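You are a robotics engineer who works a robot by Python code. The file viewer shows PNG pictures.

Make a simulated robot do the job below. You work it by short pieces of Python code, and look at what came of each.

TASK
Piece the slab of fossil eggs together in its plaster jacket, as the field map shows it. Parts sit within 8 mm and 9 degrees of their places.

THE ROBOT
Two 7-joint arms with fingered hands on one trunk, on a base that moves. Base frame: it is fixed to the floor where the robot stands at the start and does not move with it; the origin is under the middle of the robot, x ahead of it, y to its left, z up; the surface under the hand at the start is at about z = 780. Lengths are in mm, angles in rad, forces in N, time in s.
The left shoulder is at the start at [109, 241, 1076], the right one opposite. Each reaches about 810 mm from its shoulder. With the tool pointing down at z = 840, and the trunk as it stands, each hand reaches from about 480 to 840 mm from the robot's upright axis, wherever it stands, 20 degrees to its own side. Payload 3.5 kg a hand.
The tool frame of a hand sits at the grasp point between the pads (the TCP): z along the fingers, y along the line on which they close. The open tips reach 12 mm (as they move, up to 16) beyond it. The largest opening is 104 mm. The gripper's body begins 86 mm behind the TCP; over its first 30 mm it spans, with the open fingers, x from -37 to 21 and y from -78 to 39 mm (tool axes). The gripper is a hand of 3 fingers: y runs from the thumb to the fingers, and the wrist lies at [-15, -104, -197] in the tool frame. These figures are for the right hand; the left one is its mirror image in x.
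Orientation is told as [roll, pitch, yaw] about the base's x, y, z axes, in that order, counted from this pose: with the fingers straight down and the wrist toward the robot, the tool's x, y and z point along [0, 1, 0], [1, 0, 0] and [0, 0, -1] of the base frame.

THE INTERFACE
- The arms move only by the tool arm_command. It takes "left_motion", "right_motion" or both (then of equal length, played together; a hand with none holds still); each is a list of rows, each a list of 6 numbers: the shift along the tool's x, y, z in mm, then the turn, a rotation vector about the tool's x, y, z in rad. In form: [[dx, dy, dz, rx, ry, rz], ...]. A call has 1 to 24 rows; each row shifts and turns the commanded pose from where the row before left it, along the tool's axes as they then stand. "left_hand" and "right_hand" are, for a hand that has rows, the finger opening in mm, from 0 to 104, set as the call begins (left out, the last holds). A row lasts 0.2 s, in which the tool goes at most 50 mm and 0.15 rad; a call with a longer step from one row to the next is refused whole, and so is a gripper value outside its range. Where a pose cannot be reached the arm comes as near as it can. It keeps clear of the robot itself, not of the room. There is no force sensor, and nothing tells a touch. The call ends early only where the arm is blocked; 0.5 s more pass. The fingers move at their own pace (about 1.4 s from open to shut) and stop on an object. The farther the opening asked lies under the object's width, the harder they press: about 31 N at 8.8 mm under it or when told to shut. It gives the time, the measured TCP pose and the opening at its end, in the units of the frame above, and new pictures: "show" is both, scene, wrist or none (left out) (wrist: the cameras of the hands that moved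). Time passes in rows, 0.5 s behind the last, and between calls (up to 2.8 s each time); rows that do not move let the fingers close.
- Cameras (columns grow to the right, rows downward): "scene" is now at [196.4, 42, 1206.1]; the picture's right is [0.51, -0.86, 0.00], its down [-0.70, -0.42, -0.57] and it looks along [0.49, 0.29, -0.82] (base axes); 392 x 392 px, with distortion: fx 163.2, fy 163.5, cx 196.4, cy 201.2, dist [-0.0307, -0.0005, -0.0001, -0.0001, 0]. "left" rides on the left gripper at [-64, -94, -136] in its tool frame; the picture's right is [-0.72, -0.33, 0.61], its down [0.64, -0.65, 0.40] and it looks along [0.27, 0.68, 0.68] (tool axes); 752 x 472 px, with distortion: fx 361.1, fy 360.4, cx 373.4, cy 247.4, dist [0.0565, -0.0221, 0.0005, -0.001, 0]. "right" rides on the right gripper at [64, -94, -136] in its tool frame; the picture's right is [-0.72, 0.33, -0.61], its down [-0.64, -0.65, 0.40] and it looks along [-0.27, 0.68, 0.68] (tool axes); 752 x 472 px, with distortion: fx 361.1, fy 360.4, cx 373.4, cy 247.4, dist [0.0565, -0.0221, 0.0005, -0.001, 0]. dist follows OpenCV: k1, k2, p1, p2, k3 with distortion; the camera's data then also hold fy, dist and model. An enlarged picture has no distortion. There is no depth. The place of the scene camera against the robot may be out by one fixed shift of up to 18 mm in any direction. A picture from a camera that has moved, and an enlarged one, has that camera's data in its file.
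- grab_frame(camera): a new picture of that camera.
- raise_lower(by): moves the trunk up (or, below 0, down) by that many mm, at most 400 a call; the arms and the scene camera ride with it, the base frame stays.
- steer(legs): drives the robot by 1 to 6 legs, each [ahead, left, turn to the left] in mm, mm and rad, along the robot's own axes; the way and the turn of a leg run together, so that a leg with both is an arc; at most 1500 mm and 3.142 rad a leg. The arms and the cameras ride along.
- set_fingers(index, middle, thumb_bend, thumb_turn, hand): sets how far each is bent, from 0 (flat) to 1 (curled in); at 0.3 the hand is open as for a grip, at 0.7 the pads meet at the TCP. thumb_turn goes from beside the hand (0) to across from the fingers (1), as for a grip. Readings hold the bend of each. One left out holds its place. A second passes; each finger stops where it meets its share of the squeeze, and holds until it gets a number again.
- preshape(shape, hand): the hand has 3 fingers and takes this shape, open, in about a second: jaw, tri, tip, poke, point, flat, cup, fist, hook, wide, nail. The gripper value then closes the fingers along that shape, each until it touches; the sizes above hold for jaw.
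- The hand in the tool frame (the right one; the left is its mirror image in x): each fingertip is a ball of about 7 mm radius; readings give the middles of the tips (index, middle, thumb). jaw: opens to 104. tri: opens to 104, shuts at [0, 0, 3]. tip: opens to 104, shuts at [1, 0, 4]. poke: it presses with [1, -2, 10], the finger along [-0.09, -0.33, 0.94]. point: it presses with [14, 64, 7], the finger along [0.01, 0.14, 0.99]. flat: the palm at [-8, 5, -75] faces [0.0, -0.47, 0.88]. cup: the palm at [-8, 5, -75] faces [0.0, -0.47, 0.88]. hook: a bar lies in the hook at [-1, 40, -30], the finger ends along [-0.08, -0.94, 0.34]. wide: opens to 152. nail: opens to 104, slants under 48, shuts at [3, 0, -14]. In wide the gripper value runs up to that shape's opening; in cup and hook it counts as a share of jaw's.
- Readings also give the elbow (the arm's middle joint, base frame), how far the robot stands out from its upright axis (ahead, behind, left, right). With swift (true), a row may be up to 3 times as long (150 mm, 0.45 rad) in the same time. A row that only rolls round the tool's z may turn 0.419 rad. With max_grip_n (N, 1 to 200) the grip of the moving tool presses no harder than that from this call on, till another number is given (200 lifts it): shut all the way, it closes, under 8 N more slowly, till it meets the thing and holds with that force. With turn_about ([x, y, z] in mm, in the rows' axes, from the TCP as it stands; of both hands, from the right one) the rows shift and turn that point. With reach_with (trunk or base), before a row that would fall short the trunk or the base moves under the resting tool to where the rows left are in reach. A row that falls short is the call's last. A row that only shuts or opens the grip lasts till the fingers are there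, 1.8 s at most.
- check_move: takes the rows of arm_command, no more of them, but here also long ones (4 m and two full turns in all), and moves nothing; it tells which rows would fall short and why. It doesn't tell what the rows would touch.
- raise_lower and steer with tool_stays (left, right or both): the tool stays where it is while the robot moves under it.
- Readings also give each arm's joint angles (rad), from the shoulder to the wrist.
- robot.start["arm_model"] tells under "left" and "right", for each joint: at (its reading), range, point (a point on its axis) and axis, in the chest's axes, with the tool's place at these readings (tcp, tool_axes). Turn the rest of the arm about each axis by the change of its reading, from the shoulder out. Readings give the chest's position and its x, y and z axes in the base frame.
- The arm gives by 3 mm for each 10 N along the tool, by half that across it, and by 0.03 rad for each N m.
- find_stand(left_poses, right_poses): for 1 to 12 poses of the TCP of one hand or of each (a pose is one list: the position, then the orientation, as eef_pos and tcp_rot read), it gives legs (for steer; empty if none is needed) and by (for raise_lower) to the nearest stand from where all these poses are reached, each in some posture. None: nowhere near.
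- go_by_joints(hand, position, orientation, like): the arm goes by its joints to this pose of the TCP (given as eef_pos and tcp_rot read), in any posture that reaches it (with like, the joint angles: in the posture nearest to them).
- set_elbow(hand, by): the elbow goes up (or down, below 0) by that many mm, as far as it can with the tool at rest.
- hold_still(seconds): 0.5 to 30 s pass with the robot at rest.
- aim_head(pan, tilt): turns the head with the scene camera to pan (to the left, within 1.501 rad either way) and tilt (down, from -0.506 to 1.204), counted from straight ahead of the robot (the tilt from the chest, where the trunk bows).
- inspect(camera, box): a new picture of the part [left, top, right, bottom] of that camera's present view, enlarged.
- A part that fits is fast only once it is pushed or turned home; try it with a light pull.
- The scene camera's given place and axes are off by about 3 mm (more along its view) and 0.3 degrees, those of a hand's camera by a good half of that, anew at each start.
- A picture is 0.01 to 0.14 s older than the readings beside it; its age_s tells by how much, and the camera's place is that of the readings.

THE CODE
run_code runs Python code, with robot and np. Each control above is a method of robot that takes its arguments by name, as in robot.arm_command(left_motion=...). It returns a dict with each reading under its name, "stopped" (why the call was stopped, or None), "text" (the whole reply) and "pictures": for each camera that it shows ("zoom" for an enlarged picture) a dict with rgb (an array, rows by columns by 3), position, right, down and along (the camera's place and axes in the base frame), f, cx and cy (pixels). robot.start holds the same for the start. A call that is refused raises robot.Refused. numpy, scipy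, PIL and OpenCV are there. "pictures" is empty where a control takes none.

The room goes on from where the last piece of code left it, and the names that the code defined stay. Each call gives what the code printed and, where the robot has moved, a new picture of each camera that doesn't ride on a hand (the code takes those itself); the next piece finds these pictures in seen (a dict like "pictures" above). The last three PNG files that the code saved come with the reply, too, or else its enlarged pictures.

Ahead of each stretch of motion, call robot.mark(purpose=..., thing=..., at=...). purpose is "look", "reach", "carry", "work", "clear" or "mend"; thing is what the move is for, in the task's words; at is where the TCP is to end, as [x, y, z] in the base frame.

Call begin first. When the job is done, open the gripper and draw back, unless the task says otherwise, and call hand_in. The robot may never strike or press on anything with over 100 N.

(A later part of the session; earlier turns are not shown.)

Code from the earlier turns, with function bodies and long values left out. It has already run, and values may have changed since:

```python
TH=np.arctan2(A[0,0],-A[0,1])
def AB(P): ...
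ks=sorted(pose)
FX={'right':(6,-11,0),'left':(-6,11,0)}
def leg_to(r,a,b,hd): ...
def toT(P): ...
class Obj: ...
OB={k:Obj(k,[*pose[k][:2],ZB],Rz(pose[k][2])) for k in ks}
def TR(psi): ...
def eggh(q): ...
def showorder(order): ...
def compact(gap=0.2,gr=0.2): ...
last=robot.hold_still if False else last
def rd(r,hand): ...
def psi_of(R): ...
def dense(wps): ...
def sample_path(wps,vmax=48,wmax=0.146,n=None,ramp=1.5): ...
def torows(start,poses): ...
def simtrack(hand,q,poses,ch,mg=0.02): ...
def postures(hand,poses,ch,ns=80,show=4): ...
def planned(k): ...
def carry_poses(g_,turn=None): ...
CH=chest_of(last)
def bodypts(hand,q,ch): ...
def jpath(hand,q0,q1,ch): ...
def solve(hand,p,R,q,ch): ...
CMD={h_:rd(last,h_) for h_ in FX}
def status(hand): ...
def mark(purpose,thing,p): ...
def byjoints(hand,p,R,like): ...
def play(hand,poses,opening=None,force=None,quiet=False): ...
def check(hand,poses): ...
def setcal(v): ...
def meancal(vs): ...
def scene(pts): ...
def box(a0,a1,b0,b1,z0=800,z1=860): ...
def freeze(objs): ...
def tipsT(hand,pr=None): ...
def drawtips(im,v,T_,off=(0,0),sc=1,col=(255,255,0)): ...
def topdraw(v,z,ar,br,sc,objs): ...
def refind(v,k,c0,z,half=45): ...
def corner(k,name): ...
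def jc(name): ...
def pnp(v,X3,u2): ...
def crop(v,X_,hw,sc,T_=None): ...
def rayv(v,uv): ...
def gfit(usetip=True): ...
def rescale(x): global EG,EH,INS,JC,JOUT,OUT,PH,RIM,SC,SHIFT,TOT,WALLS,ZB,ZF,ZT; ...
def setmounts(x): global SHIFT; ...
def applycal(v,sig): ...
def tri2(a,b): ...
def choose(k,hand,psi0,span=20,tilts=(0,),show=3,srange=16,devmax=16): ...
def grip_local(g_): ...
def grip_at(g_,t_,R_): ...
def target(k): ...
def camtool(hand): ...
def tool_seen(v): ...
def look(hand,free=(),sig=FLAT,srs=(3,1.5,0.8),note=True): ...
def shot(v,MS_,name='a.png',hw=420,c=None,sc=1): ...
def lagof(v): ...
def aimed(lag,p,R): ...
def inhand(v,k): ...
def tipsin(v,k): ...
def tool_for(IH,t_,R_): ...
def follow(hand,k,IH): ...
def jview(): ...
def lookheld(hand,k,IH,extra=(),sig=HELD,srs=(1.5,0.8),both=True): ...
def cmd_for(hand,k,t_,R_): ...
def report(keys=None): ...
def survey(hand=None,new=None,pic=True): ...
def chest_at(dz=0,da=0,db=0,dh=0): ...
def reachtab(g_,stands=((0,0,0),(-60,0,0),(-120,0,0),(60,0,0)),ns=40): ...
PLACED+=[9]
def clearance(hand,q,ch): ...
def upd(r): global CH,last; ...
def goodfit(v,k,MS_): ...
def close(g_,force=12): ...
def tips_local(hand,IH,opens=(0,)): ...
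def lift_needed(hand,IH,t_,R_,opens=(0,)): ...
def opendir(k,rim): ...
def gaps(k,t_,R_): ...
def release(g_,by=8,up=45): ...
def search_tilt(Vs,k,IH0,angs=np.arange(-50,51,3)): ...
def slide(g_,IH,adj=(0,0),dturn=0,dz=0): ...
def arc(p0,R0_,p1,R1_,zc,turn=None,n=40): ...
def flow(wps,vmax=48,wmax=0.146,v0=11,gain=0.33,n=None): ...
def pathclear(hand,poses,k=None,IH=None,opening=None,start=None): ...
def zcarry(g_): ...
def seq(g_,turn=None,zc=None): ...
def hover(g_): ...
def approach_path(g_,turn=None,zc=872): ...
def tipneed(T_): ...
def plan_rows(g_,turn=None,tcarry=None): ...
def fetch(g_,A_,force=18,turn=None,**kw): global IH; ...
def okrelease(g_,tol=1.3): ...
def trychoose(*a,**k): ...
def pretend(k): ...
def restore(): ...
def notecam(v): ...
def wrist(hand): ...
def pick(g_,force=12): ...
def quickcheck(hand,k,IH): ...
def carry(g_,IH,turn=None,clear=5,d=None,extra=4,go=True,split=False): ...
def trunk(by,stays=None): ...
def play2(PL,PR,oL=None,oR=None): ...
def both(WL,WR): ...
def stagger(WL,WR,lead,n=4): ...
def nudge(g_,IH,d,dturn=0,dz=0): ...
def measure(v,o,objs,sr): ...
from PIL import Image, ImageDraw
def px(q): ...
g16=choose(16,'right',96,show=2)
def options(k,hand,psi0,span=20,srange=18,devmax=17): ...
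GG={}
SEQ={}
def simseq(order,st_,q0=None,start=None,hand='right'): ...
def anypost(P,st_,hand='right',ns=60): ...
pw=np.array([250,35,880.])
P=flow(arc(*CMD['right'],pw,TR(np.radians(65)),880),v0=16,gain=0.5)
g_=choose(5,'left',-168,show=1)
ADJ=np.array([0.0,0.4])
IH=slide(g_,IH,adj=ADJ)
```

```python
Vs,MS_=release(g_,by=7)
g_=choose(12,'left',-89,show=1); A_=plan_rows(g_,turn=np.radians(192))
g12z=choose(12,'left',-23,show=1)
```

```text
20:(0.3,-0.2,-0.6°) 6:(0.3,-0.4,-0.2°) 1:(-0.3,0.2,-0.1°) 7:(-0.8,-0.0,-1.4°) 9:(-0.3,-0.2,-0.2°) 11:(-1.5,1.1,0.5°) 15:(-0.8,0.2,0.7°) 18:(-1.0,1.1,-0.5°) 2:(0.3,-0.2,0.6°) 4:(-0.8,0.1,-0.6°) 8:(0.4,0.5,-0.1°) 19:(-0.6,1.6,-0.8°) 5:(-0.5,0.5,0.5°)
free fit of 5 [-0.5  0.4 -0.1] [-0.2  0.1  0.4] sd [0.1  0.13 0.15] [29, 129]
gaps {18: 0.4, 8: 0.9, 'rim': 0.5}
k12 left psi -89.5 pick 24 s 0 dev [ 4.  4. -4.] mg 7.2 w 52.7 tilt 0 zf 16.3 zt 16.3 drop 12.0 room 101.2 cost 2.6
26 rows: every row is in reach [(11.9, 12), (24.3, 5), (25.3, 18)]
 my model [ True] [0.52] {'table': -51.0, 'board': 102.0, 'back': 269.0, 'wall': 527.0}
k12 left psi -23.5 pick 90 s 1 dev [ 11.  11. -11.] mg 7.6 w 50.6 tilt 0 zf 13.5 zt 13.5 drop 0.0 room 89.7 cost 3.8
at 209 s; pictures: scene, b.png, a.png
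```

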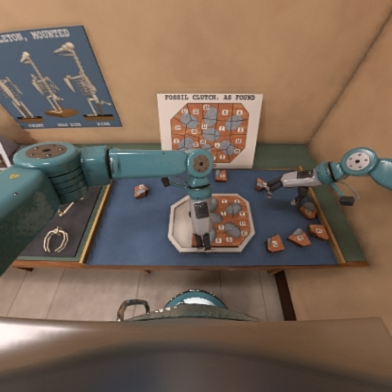

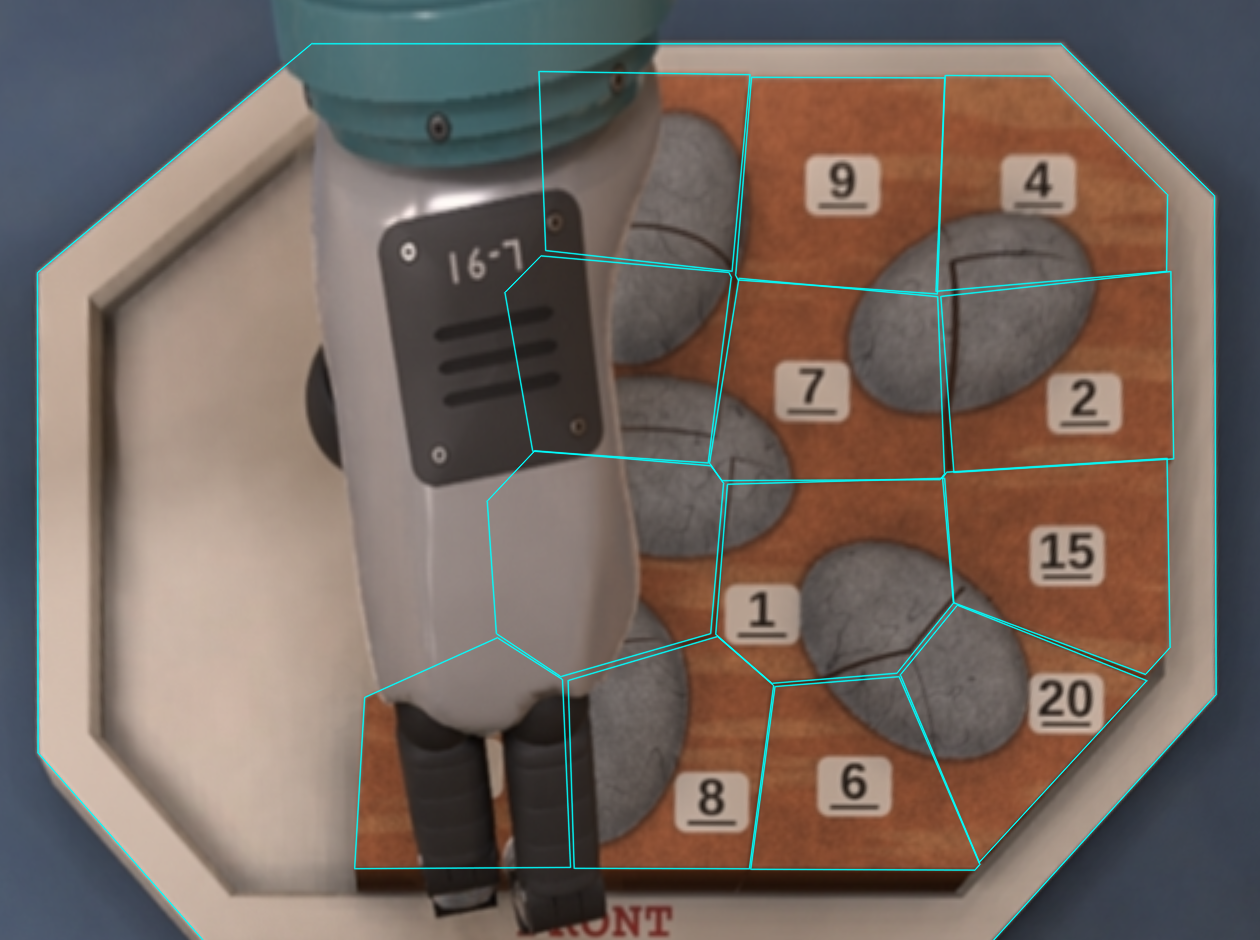

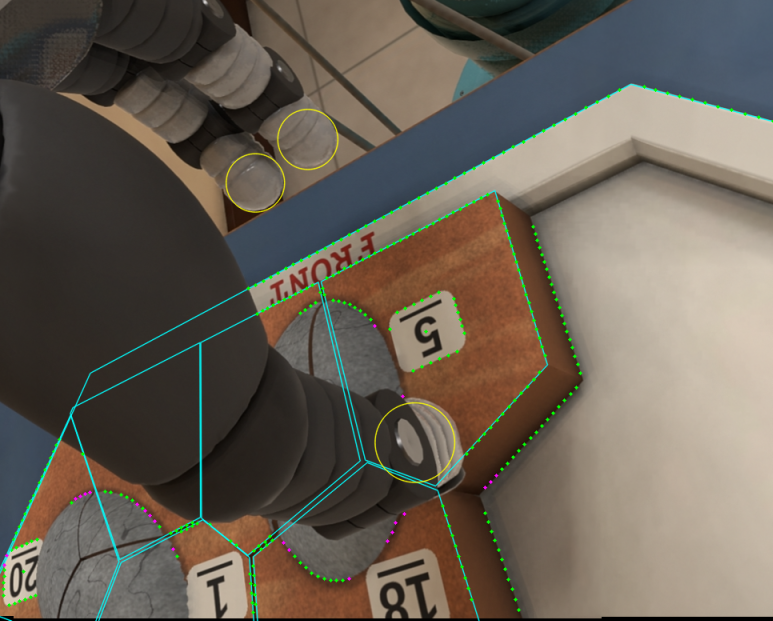

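```python
IH=fetch(g_,A_)
```

```text
left t=214.8 tcp [-276.2  121.6  845. ] psi 23.6 lag [-0.2 -0.3  2.4] [-3. -3. -7.] w 66.7 tips [[-5.7, 40.3, 4.0], [10.9, 40.9, 4.5], [1.1, -40.5, 2.8]] q [ 1.25  0.7  -1.55  1.68  0.54 -1.31  1.59]
seen tcp-read [ 0.9 -0.  -1. ] [ 0. -2. -1.] cam sd [0.59 0.61 0.45] | 12: d[-0.4  0.1  0.  -0.  -0.   0.4] n96/113
seen tcp-read [ 0.5 -0.3  0.4] [-0.  0. -0.] cam sd [0.57 0.59 0.47] | 12: d[-0.4  0.2 -0.  -0.  -0.   0.1] n81/86
off [ 0.3  1.  -0.3] tips over foot [15.7 15.3 16.5]
left t=217.5 tcp [-277.6  123.3  809.2] psi 24.6 lag [-0.4  1.   0.7] [-1.  2. -5.] w 47.5 tips [[-5.3, 31.4, 3.7], [11.2, 29.5, 4.1], [0.1, -31.7, 3.2]] q [ 1.2   0.66 -1.6   1.6   0.48 -1.25  1.65]
seen tcp-read [-0.1  0.   0.5] [ 0.  1. -0.] cam sd [0.77 0.77 0.51] | 12: d[-0.5  0.1 -0.  -0.  -0.1 -0. ] n71/78
tip heights [16.3 16.  16.4] from faces [4.9 4.2 4.9]
drop 12.8 open 0.81 off [-5.4  3.1  0. ] first stop 16.8 gaps there {18: 4.3, 5: 4.5} at target {18: -0.8, 5: -0.5}
20 rows; clear [(4.3, 18), (4.5, 5), (14.0, 11)]
left t=222.0 tcp [-57.2 -37.1 841.3] psi -89.7 lag [ 0.6 -0.5  1. ] [ 1. -3. -4.] w 46.0 tips [[-5.8, 29.9, 3.4], [10.7, 29.3, 3.8], [-0.6, -31.4, 2.5]] q [ 1.48  0.48 -1.92  1.78  1.48 -0.55 -0.32]
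held 12: slip [-0.5 -0.2  0.1 -0.1 -0.1  1.4] n69/74 n43/74 sd [0.19 0.12 0.2 ] [0.27 0.35 0.2 ] | from target [-5.1  2.6 17.8] [ 0.  -0.3  1. ] cam sd [0.06 0.08 0.08]
   nb 5 moved [-0.   0.   0.1] n [122, 101]
   nb 18 moved [ 0.   0.1 -0.3] n [24, 37]
gaps {18: 3.8, 5: 4.0}
at 222 s; pictures: scene, a.png, b.png
```

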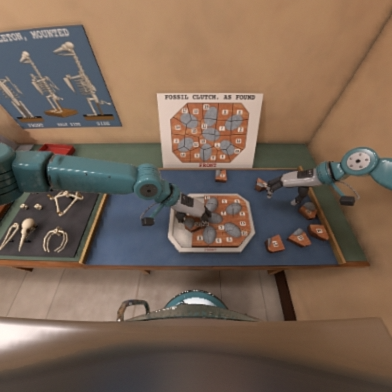

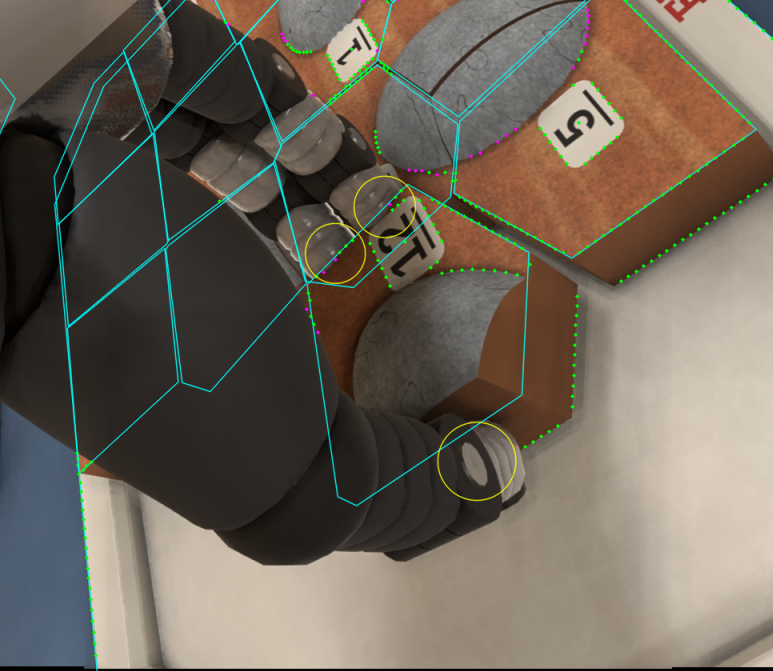

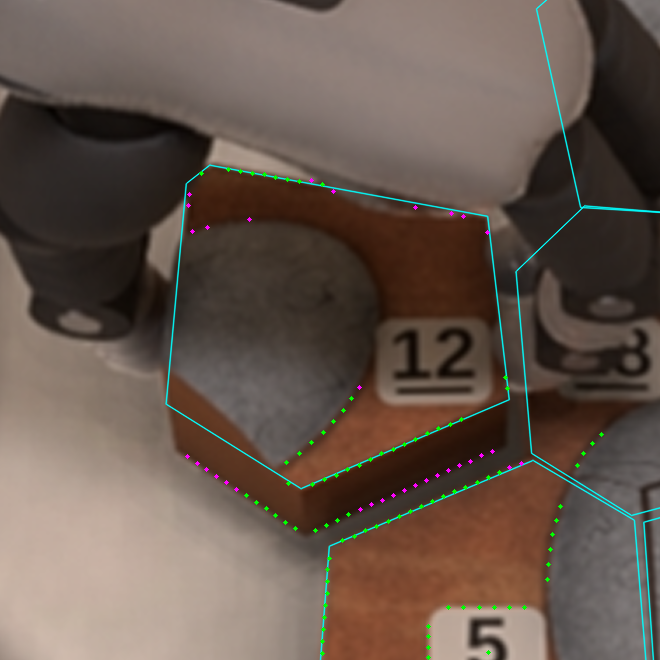

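```python
ADJ=np.array([-0.6,0.5]); IH=slide(g_,IH,adj=ADJ); print(okrelease(g_))
```

```text
release height 12.4
left t=222.8 tcp [-53.6 -39.1 835.8] psi -90.8 lag [-0.4 -0.4  0.9] [ 1.  2. -5.] w 46.0 tips [[-5.8, 29.9, 3.4], [11.4, 29.5, 3.9], [-0.6, -31.4, 2.5]] q [ 1.47  0.46 -1.92  1.77  1.48 -0.55 -0.33]
held 12: slip [-0.2  0.4 -0.   1.   0.1 -0.3] n45/53 n39/51 sd [0.2  0.13 0.23] [0.34 0.38 0.27] | from target [-1.7  0.2 12.4] [ 1.   0.3 -0.2] cam sd [0.06 0.07 0.08]
   nb 5 moved [ 0.1 -0.1 -0.1] n [106, 102]
   nb 18 moved [-0.1  0.  -0. ] n [14, 31]
gaps {18: 0.8, 5: 0.4} fingers clear by 0.8
None
at 223 s; pictures: scene, a.png, b.png
```

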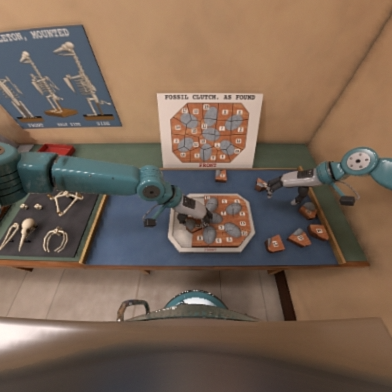

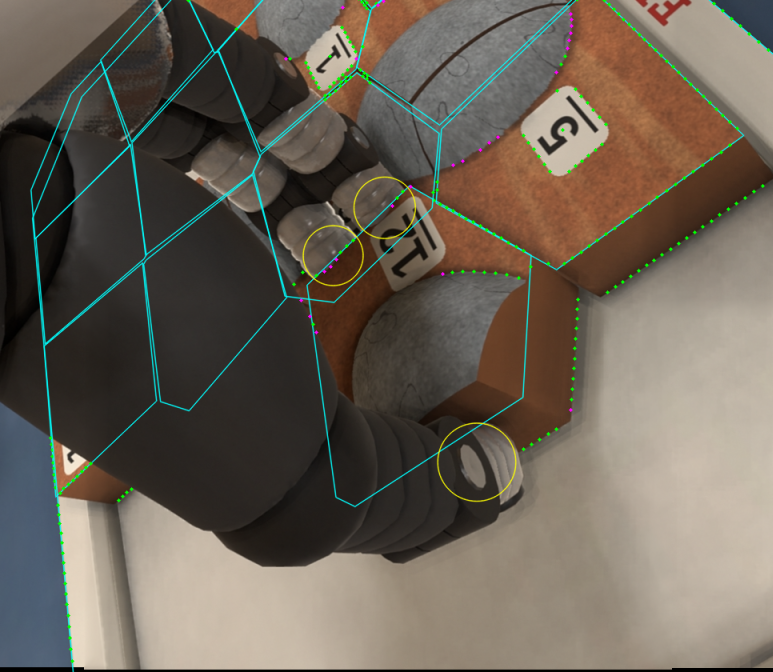

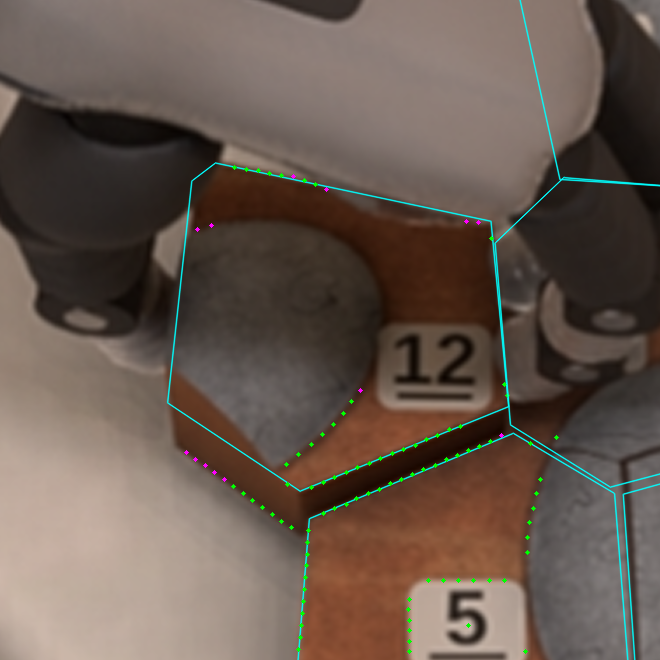

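```python
IH=nudge(g_,IH,(1.1,0.2))
```

```text
held 12: slip [-0.2  0.2  0.2  0.4  0.2 -0.9] n46/52 n39/54 sd [0.18 0.13 0.21] [0.33 0.38 0.25] | from target [-1.2  0.4 12.9] [ 1.4  0.5 -1.1] cam sd [0.06 0.07 0.08]
   nb 5 moved [ 0.2 -0.4 -0.5] n [111, 103]
   nb 18 moved [ 0.2 -0.1  0.1] n [14, 29]
gaps {18: 0.6, 5: 0.7}
at 223 s; pictures: scene, a.png, b.png
```

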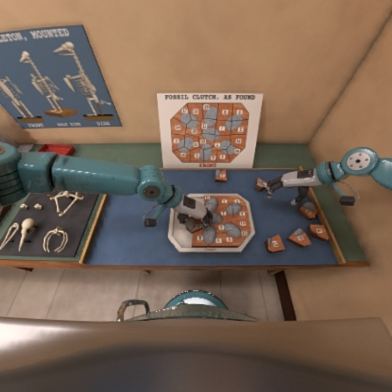

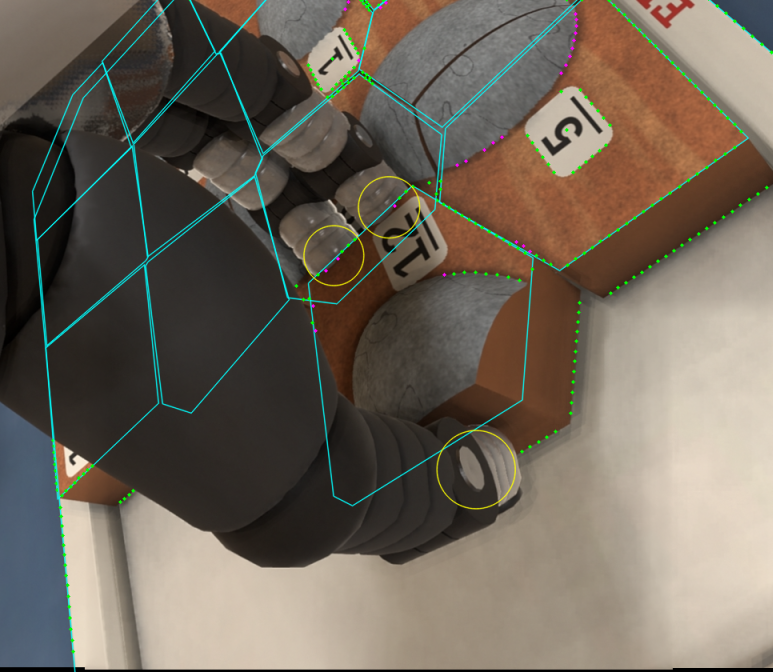

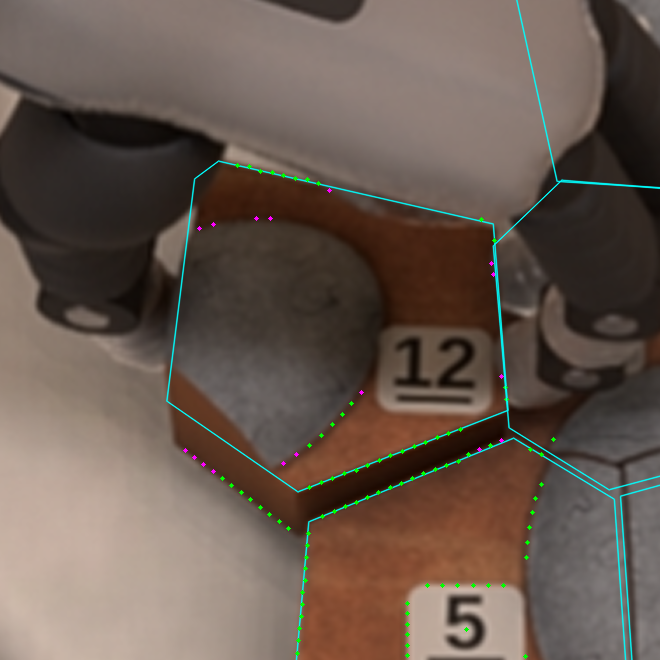

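```python
Vs,MS_=release(g_,by=5)
```

```text
20:(0.3,-0.3,-0.6°) 6:(0.5,-0.3,-0.1°) 1:(-0.2,0.2,0.1°) 7:(-0.4,-0.0,-1.6°) 9:(-0.3,-0.2,-0.0°) 11:(-1.3,1.1,0.5°) 15:(-0.7,0.1,0.5°) 18:(-0.2,0.6,0.1°) 2:(0.4,-0.1,0.7°) 4:(-0.7,0.1,-0.6°) 8:(0.5,0.4,-0.2°) 19:(-0.6,1.7,-0.8°) 5:(-0.1,-0.1,-0.1°) 12:(0.1,1.6,-0.5°)
free fit of 12 [-0.   1.5  0.3] [-0.4  0.5 -0.5] sd [0.15 0.1  0.18] [76, 92]
gaps {18: -0.2, 5: 1.7}
at 225 s; pictures: scene, b.png, a.png
```

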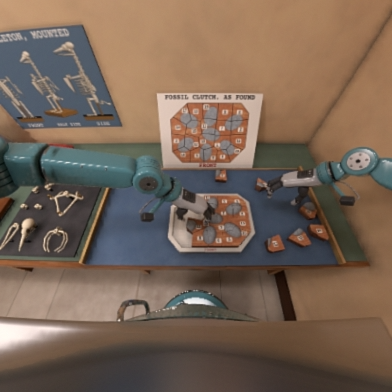

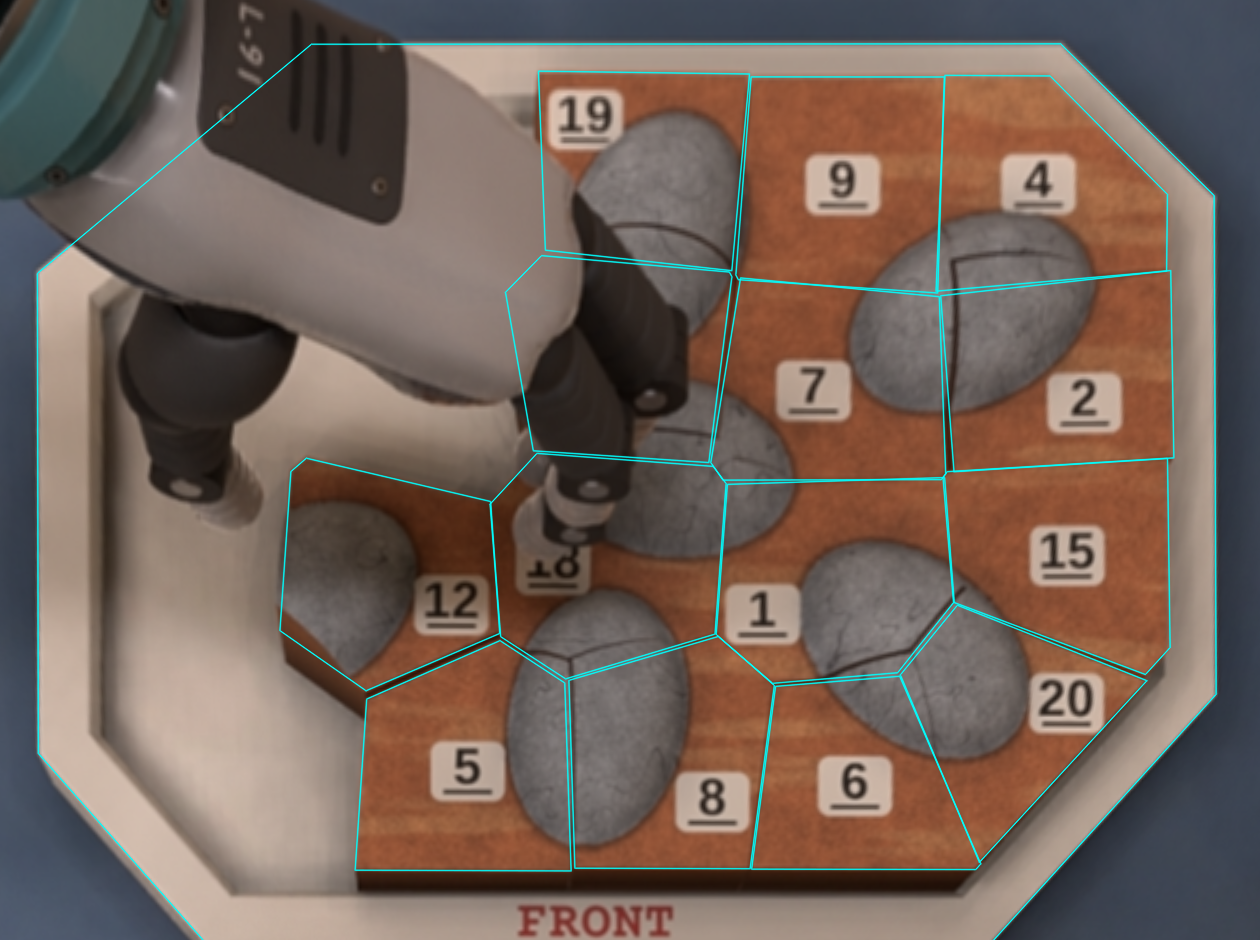

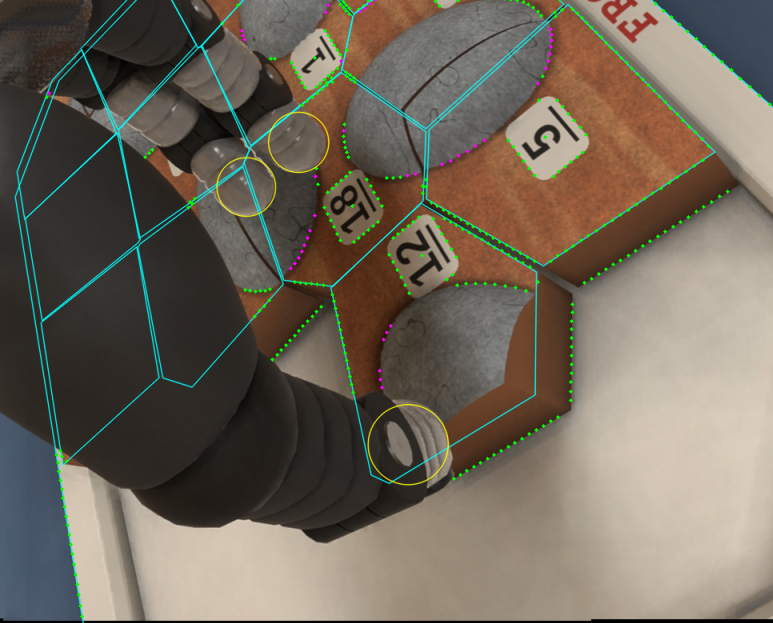

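```python
pw=np.array([-360,50,950.]); P=flow(arc(*CMD['left'],pw,TR(np.radians(-40)),950),v0=16,gain=0.5)
print(len(P),check('left',P),pathclear('left',P)); ok,mm,Q=simtrack('left',[last['left_joint angles']],P,CH); print(ok,mm,Q[-1].round(2),clearance('left',Q[:,0],CH))
assert 'every row' in check('left',P)
mark('clear','jacket (left hand is done)',pw); play('left',P)
x,y,t_=last['robot x, y, heading']; ab=AB([x,y,0]); print(ab,t_-TH)
leg=leg_to(last,ab[0]-70,ab[1],TH); print(np.round(leg,3))
print({k:last[k] for k in last if 'stand' in k or 'out' in k})
```

```text
11 every row is in reach [(20.9, 12), (31.2, 5), (31.2, 8)]
[ True] [0.46153745] [[ 1.75  1.28 -1.87  1.9   1.58 -0.69 -0.12]] {'table': 23.0, 'board': 214.0, 'back': 352.0, 'wall': 526.0}
left t=228.2 tcp [-360.4   52.3  950.6] psi -40.2 lag [-0.4  2.3  0.6] [-0.  4. -3.] w 57.4 tips [[-6.5, 35.2, 4.2], [10.9, 35.5, 3.9], [-0.2, -37.2, 2.6]] q [ 1.73  1.27 -1.86  1.89  1.58 -0.69 -0.13]
[ -52.37517964 -428.2043911 ] 0.0008559699807116072
[ 3.e-02  7.e+01 -1.e-03]
{"left joints allow a turn about the tool's z of": [2.793, -2.793], 'stands out': [546.0, 240.0, 588.0, 574.0]}
at 228 s; pictures: scene
```

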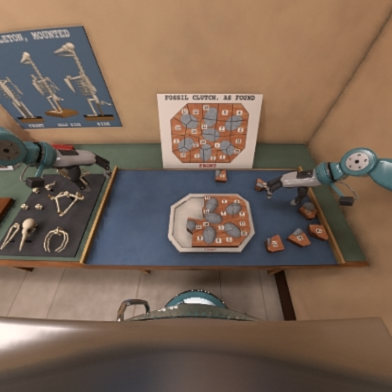

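```python
r=robot.inspect(camera='scene',box=[0,90,130,220]); Image.fromarray(r['pictures']['zoom']['rgb']).save('a.png')
c=seen['scene']
def ray(px,py,z):
    import cv2
    K=np.array([[163.2,0,196.4],[0,163.5,201.2],[0,0,1]]); n=cv2.undistortPoints(np.array([[[px,py]]],float),K,np.array([-0.0307,-0.0005,-0.0001,-0.0001,0]))[0,0]
    d=np.array(c['along'])+n[0]*np.array(c['right'])+n[1]*np.array(c['down']); p=np.array(c['position']); return toT(p+d*(z-p[2])/d[2])
for q in((50,160),(20,168),(5,165),(0,205)): print(q,ray(*q,787).round(0))
print(bodypts('left',np.array(last['left_joint angles'])[None],CH)[0].round(0))
```

```text
(50, 160) [-792.  318.  787.]
(20, 168) [-923.  265.  787.]
(5, 165) [-1021.   287.   787.]
(0, 205) [-884.   51.  787.]
[[-316.  103.  940.]
 [-406.   -2.  941.]
 [-362.   50.  935.]
 [-313.  107. 1010.]
 [-361.  -81. 1087.]
 [-342.   73. 1070.]
 [-572. -256. 1217.]
 [-546. -170. 1193.]
 [-440.  -19. 1148.]
 [-419.    6. 1104.]]
at 228 s; pictures: a.png
```

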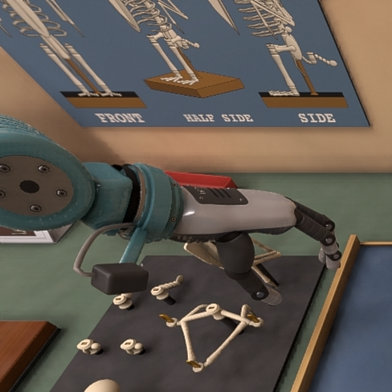

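```python
mark('reach','piece 16',grip_at(g16,OB[16].t,OB[16].R)[0])
r=robot.steer(legs=[[0,70,0]],tool_stays='right'); upd(r); print(r['stopped'],AB(list(r['robot x, y, heading'][:2])+[0]),r['robot x, y, heading'][2]-TH)
for h_ in FX: CMD[h_]=rd(last,h_); status(h_)
Vs,MS_=survey(None)
g_=choose(16,'right',96,show=3); A_=plan_rows(g_)
```

```text
None [-118.10872194 -427.0723941 ] 0.0068559699807116126
right t=230.4 tcp [251.4  34.6 879.9] psi 65.1 lag [0. 0. 0.] [0. 0. 0.] w 65.7 tips [[6.2, 40.3, 4.9], [-11.3, 40.4, 4.1], [-0.6, -41.0, 2.7]] q [ 1.14  1.25 -1.33  1.52  2.02 -0.92 -1.14]
left t=230.4 tcp [-428.3   50.2  952.4] psi -40.2 lag [0. 0. 0.] [0. 0. 0.] w 57.4 tips [[-6.5, 35.2, 4.2], [10.9, 35.5, 3.9], [-0.2, -37.2, 2.6]] q [ 1.73  1.27 -1.86  1.89  1.59 -0.69 -0.13]
20:(0.2,-0.2,-0.8°) 6:(0.3,-0.2,-0.1°) 1:(-0.2,0.2,-0.0°) 7:(-0.4,0.0,-1.7°) 9:(-0.2,-0.1,-0.1°) 11:(-1.1,1.3,1.0°) 15:(-0.8,0.3,0.5°) 18:(-0.3,0.7,0.2°) 2:(0.4,-0.1,0.5°) 4:(-0.6,0.0,-0.6°) 8:(0.4,0.5,0.1°) 19:(-0.5,1.7,-0.8°) 5:(-0.4,-0.1,-0.2°) 12:(-0.0,1.8,-0.5°)
k16 right psi 95.5 pick 51 s 0 dev [-11. -11.   4.] mg 6.1 w 53.4 tilt 0 zf 16.3 zt 16.3 drop 12.0 room 6.1 cost 5.4
k16 right psi 97.0 pick 52 s 0 dev [-12. -12.   2.] mg 6.4 w 53.5 tilt 0 zf 16.3 zt 16.3 drop 12.0 room 5.5 cost 5.7
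k16 right psi 95.5 pick 51 s 1 dev [-11. -11.   4.] mg 6.3 w 53.7 tilt 0 zf 16.3 zt 16.3 drop 12.7 room 6.7 cost 5.8
6 rows: every row is in reach [(19.0, 16), (21.0, 'wall'), (30.2, 14)]
 my model [ True] [0.54] {'table': -51.0, 'board': 171.0, 'back': 384.0, 'wall': 34.0}
at 230 s; pictures: scene, b.png
```

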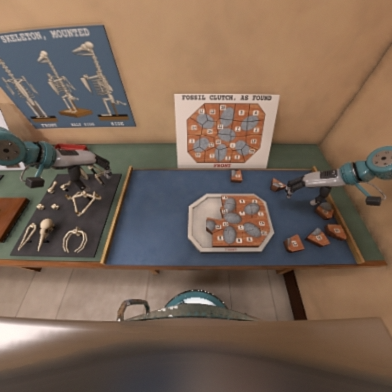

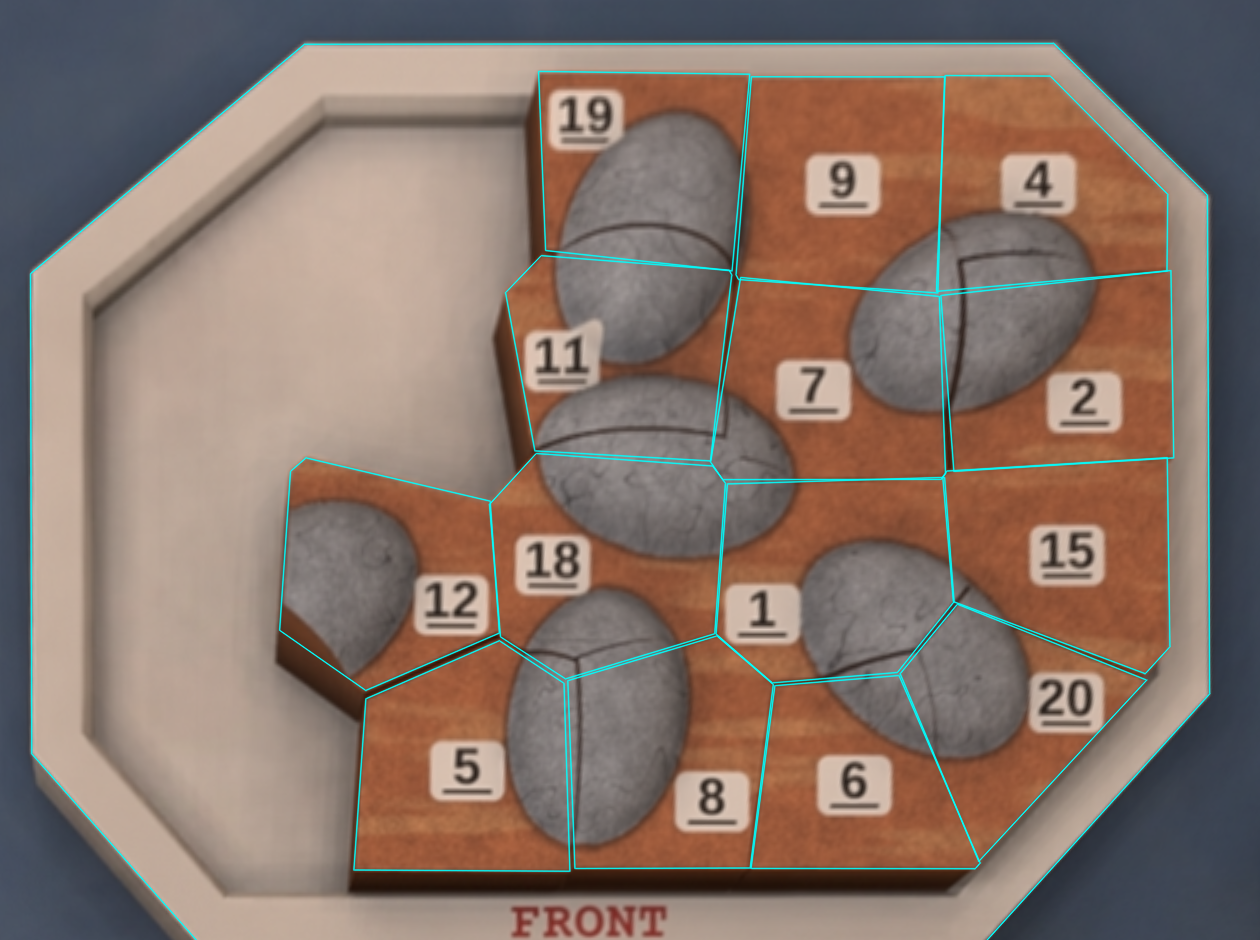

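```python
play('right',A_,opening=g_['w']+14)
IH=pick(g_,force=18)
IH=carry(g_,IH,go=False)
```

```text
right t=231.9 tcp [385.1  27.6 843.7] psi 50.9 lag [0.2 0.4 1.1] [-1.  1.  1.] w 67.6 tips [[5.9, 41.4, 3.6], [-11.3, 40.4, 4.1], [0.2, -42.5, 4.6]] q [ 0.97  1.27 -1.23  1.11  2.25 -0.96 -1.43]
seen tcp-read [-0.6 -0.4  0.6] [-0. -1. -1.] cam sd [0.08 0.07 0.1 ] | 16: d[ 0.   0.  -0.  -0.  -0.  -0.1] n102/108
seen tcp-read [-0.3 -0.3  0.1] [-0.  1.  1.] cam sd [0.08 0.07 0.1 ] | 16: d[-0.   0.1 -0.  -0.  -0.   0.2] n91/107
off [-0.1 -0.1  0.4] tips over foot [16.5 16.  15.8]
right t=234.5 tcp [385.2  27.6 810.2] psi 50.8 lag [-0.   0.3  2. ] [-3. -5.  2.] w 46.9 tips [[5.6, 30.6, 4.4], [-11.2, 28.8, 3.8], [0.0, -33.5, 3.0]] q [ 0.94  1.2  -1.28  1.01  2.31 -0.92 -1.52]
seen tcp-read [-0.4 -0.2 -0. ] [0. 2. 1.] cam sd [0.08 0.07 0.1 ] | 16: d[ 1.1 -1.2 -0.1 -0.1 -0.1  0.7] n82/92
tip heights [15.9 16.5 17.3] from faces [3.6 4.7 5.8]
drop 13.7 open 0.54 off [-6.2  6.9  0. ] first stop 17.7 gaps there {11: 4.0, 18: 8.9, 12: 3.8} at target {11: -1.0, 18: -0.4, 12: -1.1}
16 rows; clear [(3.8, 12), (4.0, 11), (8.5, 18)]
at 235 s; pictures: scene, a.png
```

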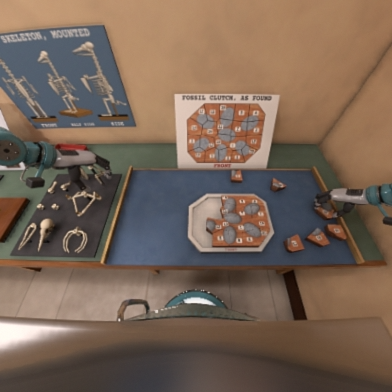

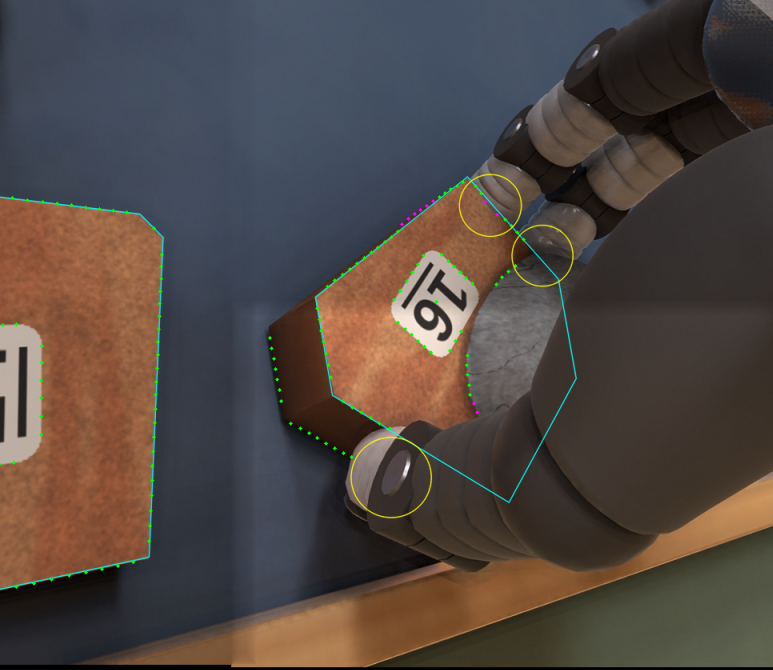

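```python
IH=carry(g_,IH,clear=6)
```

```text
drop 13.7 open 0.54 off [-7.5  8.3  0. ] first stop 17.7 gaps there {11: 5.0, 18: 10.7, 12: 4.9} at target {11: -1.0, 18: -0.4, 12: -1.1}
16 rows; clear [(4.9, 11), (4.9, 12), (8.9, 'wall')]
right t=238.3 tcp [-54.6  14.6 841.6] psi 94.8 lag [-0.7 -0.2  0. ] [2. 1. 2.] w 45.2 tips [[5.6, 30.6, 4.4], [-11.2, 28.8, 3.8], [0.0, -33.5, 3.0]] q [ 1.2   0.59 -1.48  1.58  1.64 -0.91 -0.85]
held 16: slip [ 0.1  0.1 -0.2 -0.8 -0.  -0. ] n62/66 n69/93 sd [0.11 0.14 0.15] [0.29 0.24 0.18] | from target [-8.3  8.4 18.4] [-0.7 -0.   0.2] cam sd [0.12 0.14 0.11]
   nb 12 moved [-0.1  0.  -0.1] n [91, 103]
   nb 18 moved [-0.1  0.  -0.2] n [83, 70]
   nb 11 moved [-0.1 -0.2 -1.1] n [47, 41]
gaps {11: 6.0, 18: 11.4, 12: 4.7}
at 238 s; pictures: scene, a.png, b.png
```

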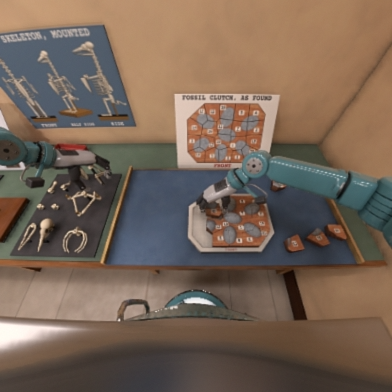

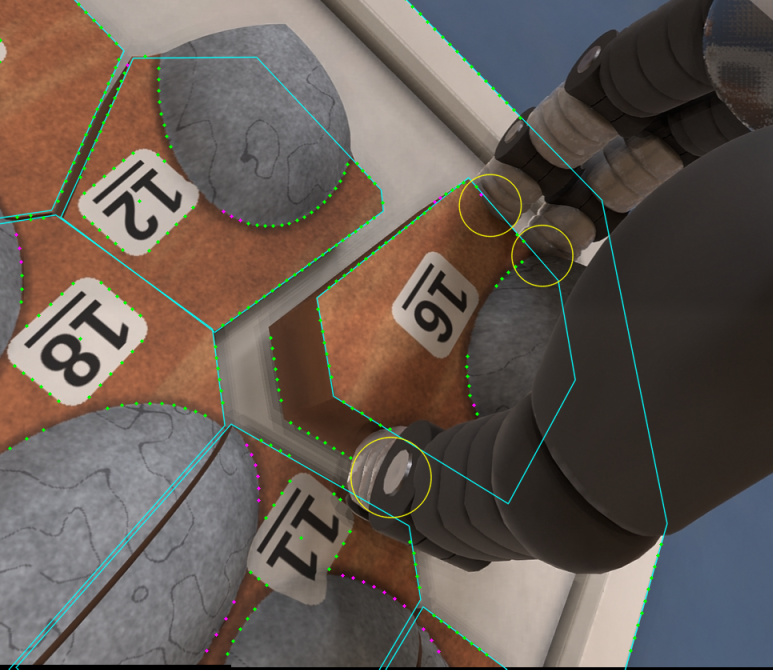

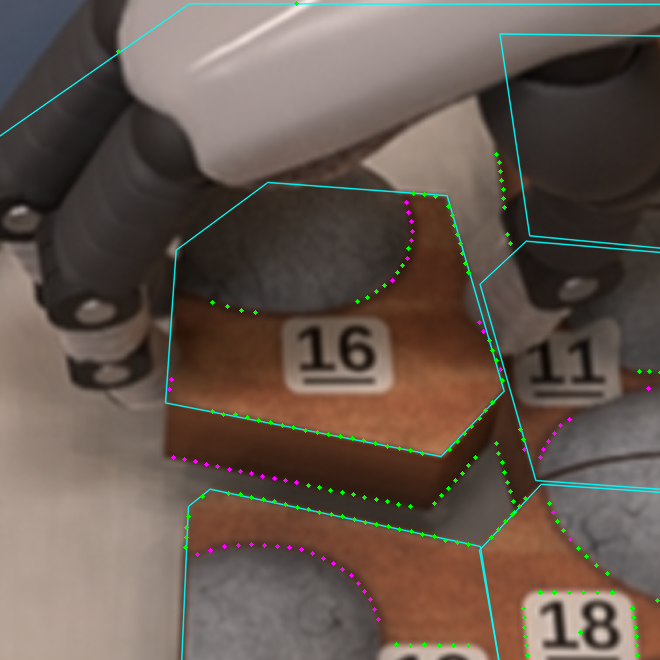

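```python
ADJ=np.array([-0.7,0.5]); IH=slide(g_,IH,adj=ADJ); print(okrelease(g_))
```

```text
release height 12.9
right t=239.5 tcp [-46.4   6.7 836.8] psi 94.5 lag [-0.1  0.1  0.8] [-3.  0. -1.] w 45.0 tips [[5.6, 30.6, 4.4], [-10.6, 27.9, 4.3], [1.2, -32.8, 2.8]] q [ 1.18  0.63 -1.48  1.62  1.61 -0.89 -0.83]
held 16: slip [ 0.3 -0.3 -0.1  0.2 -0.1 -1. ] n66/70 n57/64 sd [0.1  0.14 0.11] [0.29 0.21 0.16] | from target [-0.1  0.4 12.7] [ 0.  -0.  -1.3] cam sd [0.11 0.12 0.1 ]
   nb 12 moved [-0.1 -0.9 -0.7] n [78, 103]
   nb 18 moved [ 0.1 -0.1 -0.3] n [98, 71]
   nb 11 moved [ 0.6 -0.  -0.2] n [20, 13]
gaps {11: -0.5, 18: -0.1, 12: -0.1} fingers clear by 0.4
None
at 240 s; pictures: scene, a.png, b.png
```

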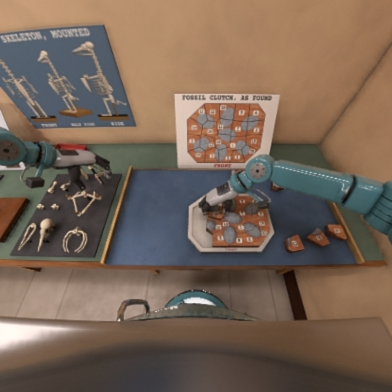

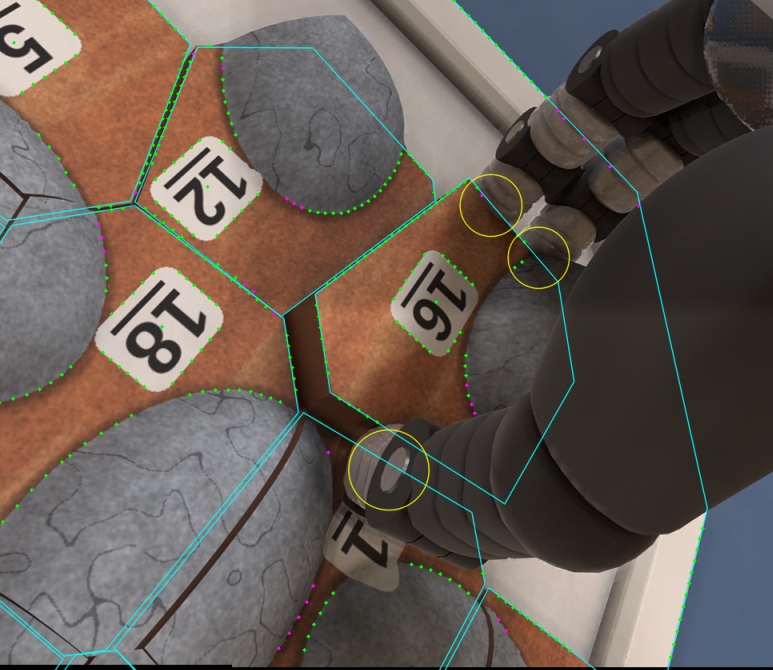

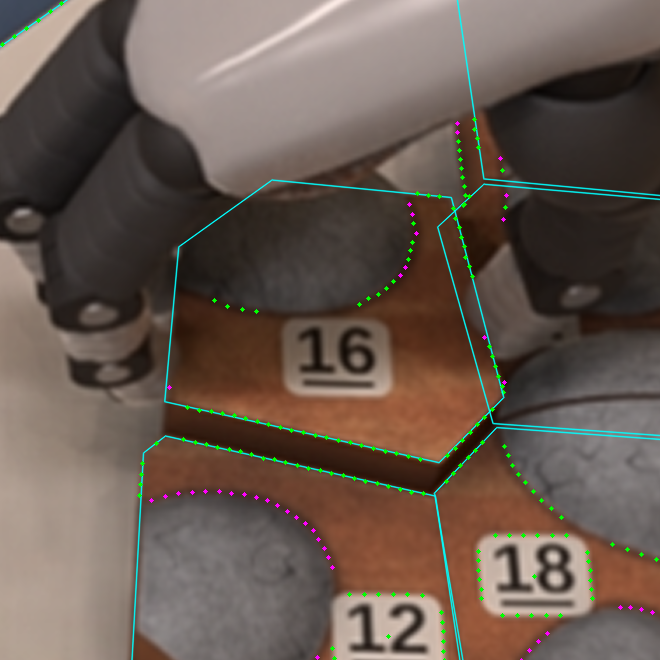

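```python
Vs,MS_=release(g_,by=5)
keepP=list(PLACED); keepO={k:(OB[k].t.copy(),OB[k].R.copy()) for k in ks}
try:
    for k,ps_,tn,kw in((10,15,None,{}),(13,99,None,{}),(3,-173,np.pi*1.002,{}),(14,165,np.pi*1.001,{}),(17,39,None,dict(tilts=(12,)))):
        GG[k]=choose(k,'right',ps_,show=1,**kw); SEQ[k]=seq(GG[k],tn); pretend(k)
finally: restore()
for st_ in((45,0,0),(60,0,0),(75,0,0),(30,0,0)): print(st_,simseq([10,13,3],st_),simseq([13,10,3],st_))
```

```text
20:(0.2,-0.1,-0.8°) 6:(0.3,-0.2,-0.1°) 1:(-0.2,0.3,0.0°) 7:(-0.4,0.1,-1.6°) 9:(-0.1,-0.1,-0.3°) 11:(-0.1,1.3,-0.4°) 15:(-0.8,0.4,0.6°) 18:(-0.2,0.6,-0.2°) 2:(0.4,-0.1,0.6°) 4:(-0.6,0.1,-0.5°) 8:(0.4,0.6,0.1°) 19:(-0.4,1.6,-0.5°) 5:(-0.4,-0.1,-0.1°) 12:(-0.2,0.7,-1.0°) 16:(-0.4,1.1,-1.4°)
free fit of 16 [-0.4  1.1 -0.2] [-0.1 -0.4 -1.3] sd [0.15 0.19 0.17] [41, 85]
gaps {11: 0.3, 18: 0.6, 12: 0.4}
k10 right psi 14.5 pick 30 s 6 dev [  6.   6. -15.] mg 6.9 w 53.5 tilt 0 zf 15.6 zt 15.6 drop 0.0 room 38.3 cost 4.3
k13 right psi 100.0 pick 18 s -2 dev [ 5.  5. -7.] mg 14.7 w 46.8 tilt 0 zf 16.3 zt 16.3 drop 12.0 room 40.7 cost 3.7
k3 right psi -172.0 pick 8 s -6 dev [ 12.  12. -13.] mg 7.2 w 53.4 tilt 0 zf 16.3 zt 16.3 drop 16.5 room 54.0 cost 10.0
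k14 right psi 164.5 pick -16 s 2 dev [ 11.  11. -12.] mg 7.5 w 45.5 tilt 0 zf 16.3 zt 16.3 drop 12.0 room 11.2 cost 5.1
k17 right psi 40.0 pick -43 s 3 dev [-0. -0.  0.] mg 8.6 w 46.4 tilt 12 zf 16.2 zt 29.1 drop 12.0 room 66.5 cost 5.7
(45, 0, 0) ['10:ok 0.16 w80', '13:ok 0.15 w83', '3:ok 0.26 w247'] ['13:ok 0.29 w83', '10:ok 0.16 w80', '3:ok 0.24 w235']
(60, 0, 0) ['10:ok 0.22 w81', '13:ok 0.21 w85', '3:ok 0.19 w257'] ['13:ok 0.35 w85', '10:ok 0.22 w81', '3:ok 0.20 w240']
(75, 0, 0) ['10:ok 0.28 w82', '13:ok 0.27 w88', '3:NO 0.02 w269'] ['13:ok 0.40 w88', '10:ok 0.28 w82', '3:NO 0.02 w246']
(30, 0, 0) ['10:ok 0.11 w79', '13:ok 0.10 w81', '3:ok 0.31 w236'] ['13:ok 0.24 w81', '10:ok 0.11 w79', '3:ok 0.23 w230']
at 242 s; pictures: scene, b.png, a.png
```

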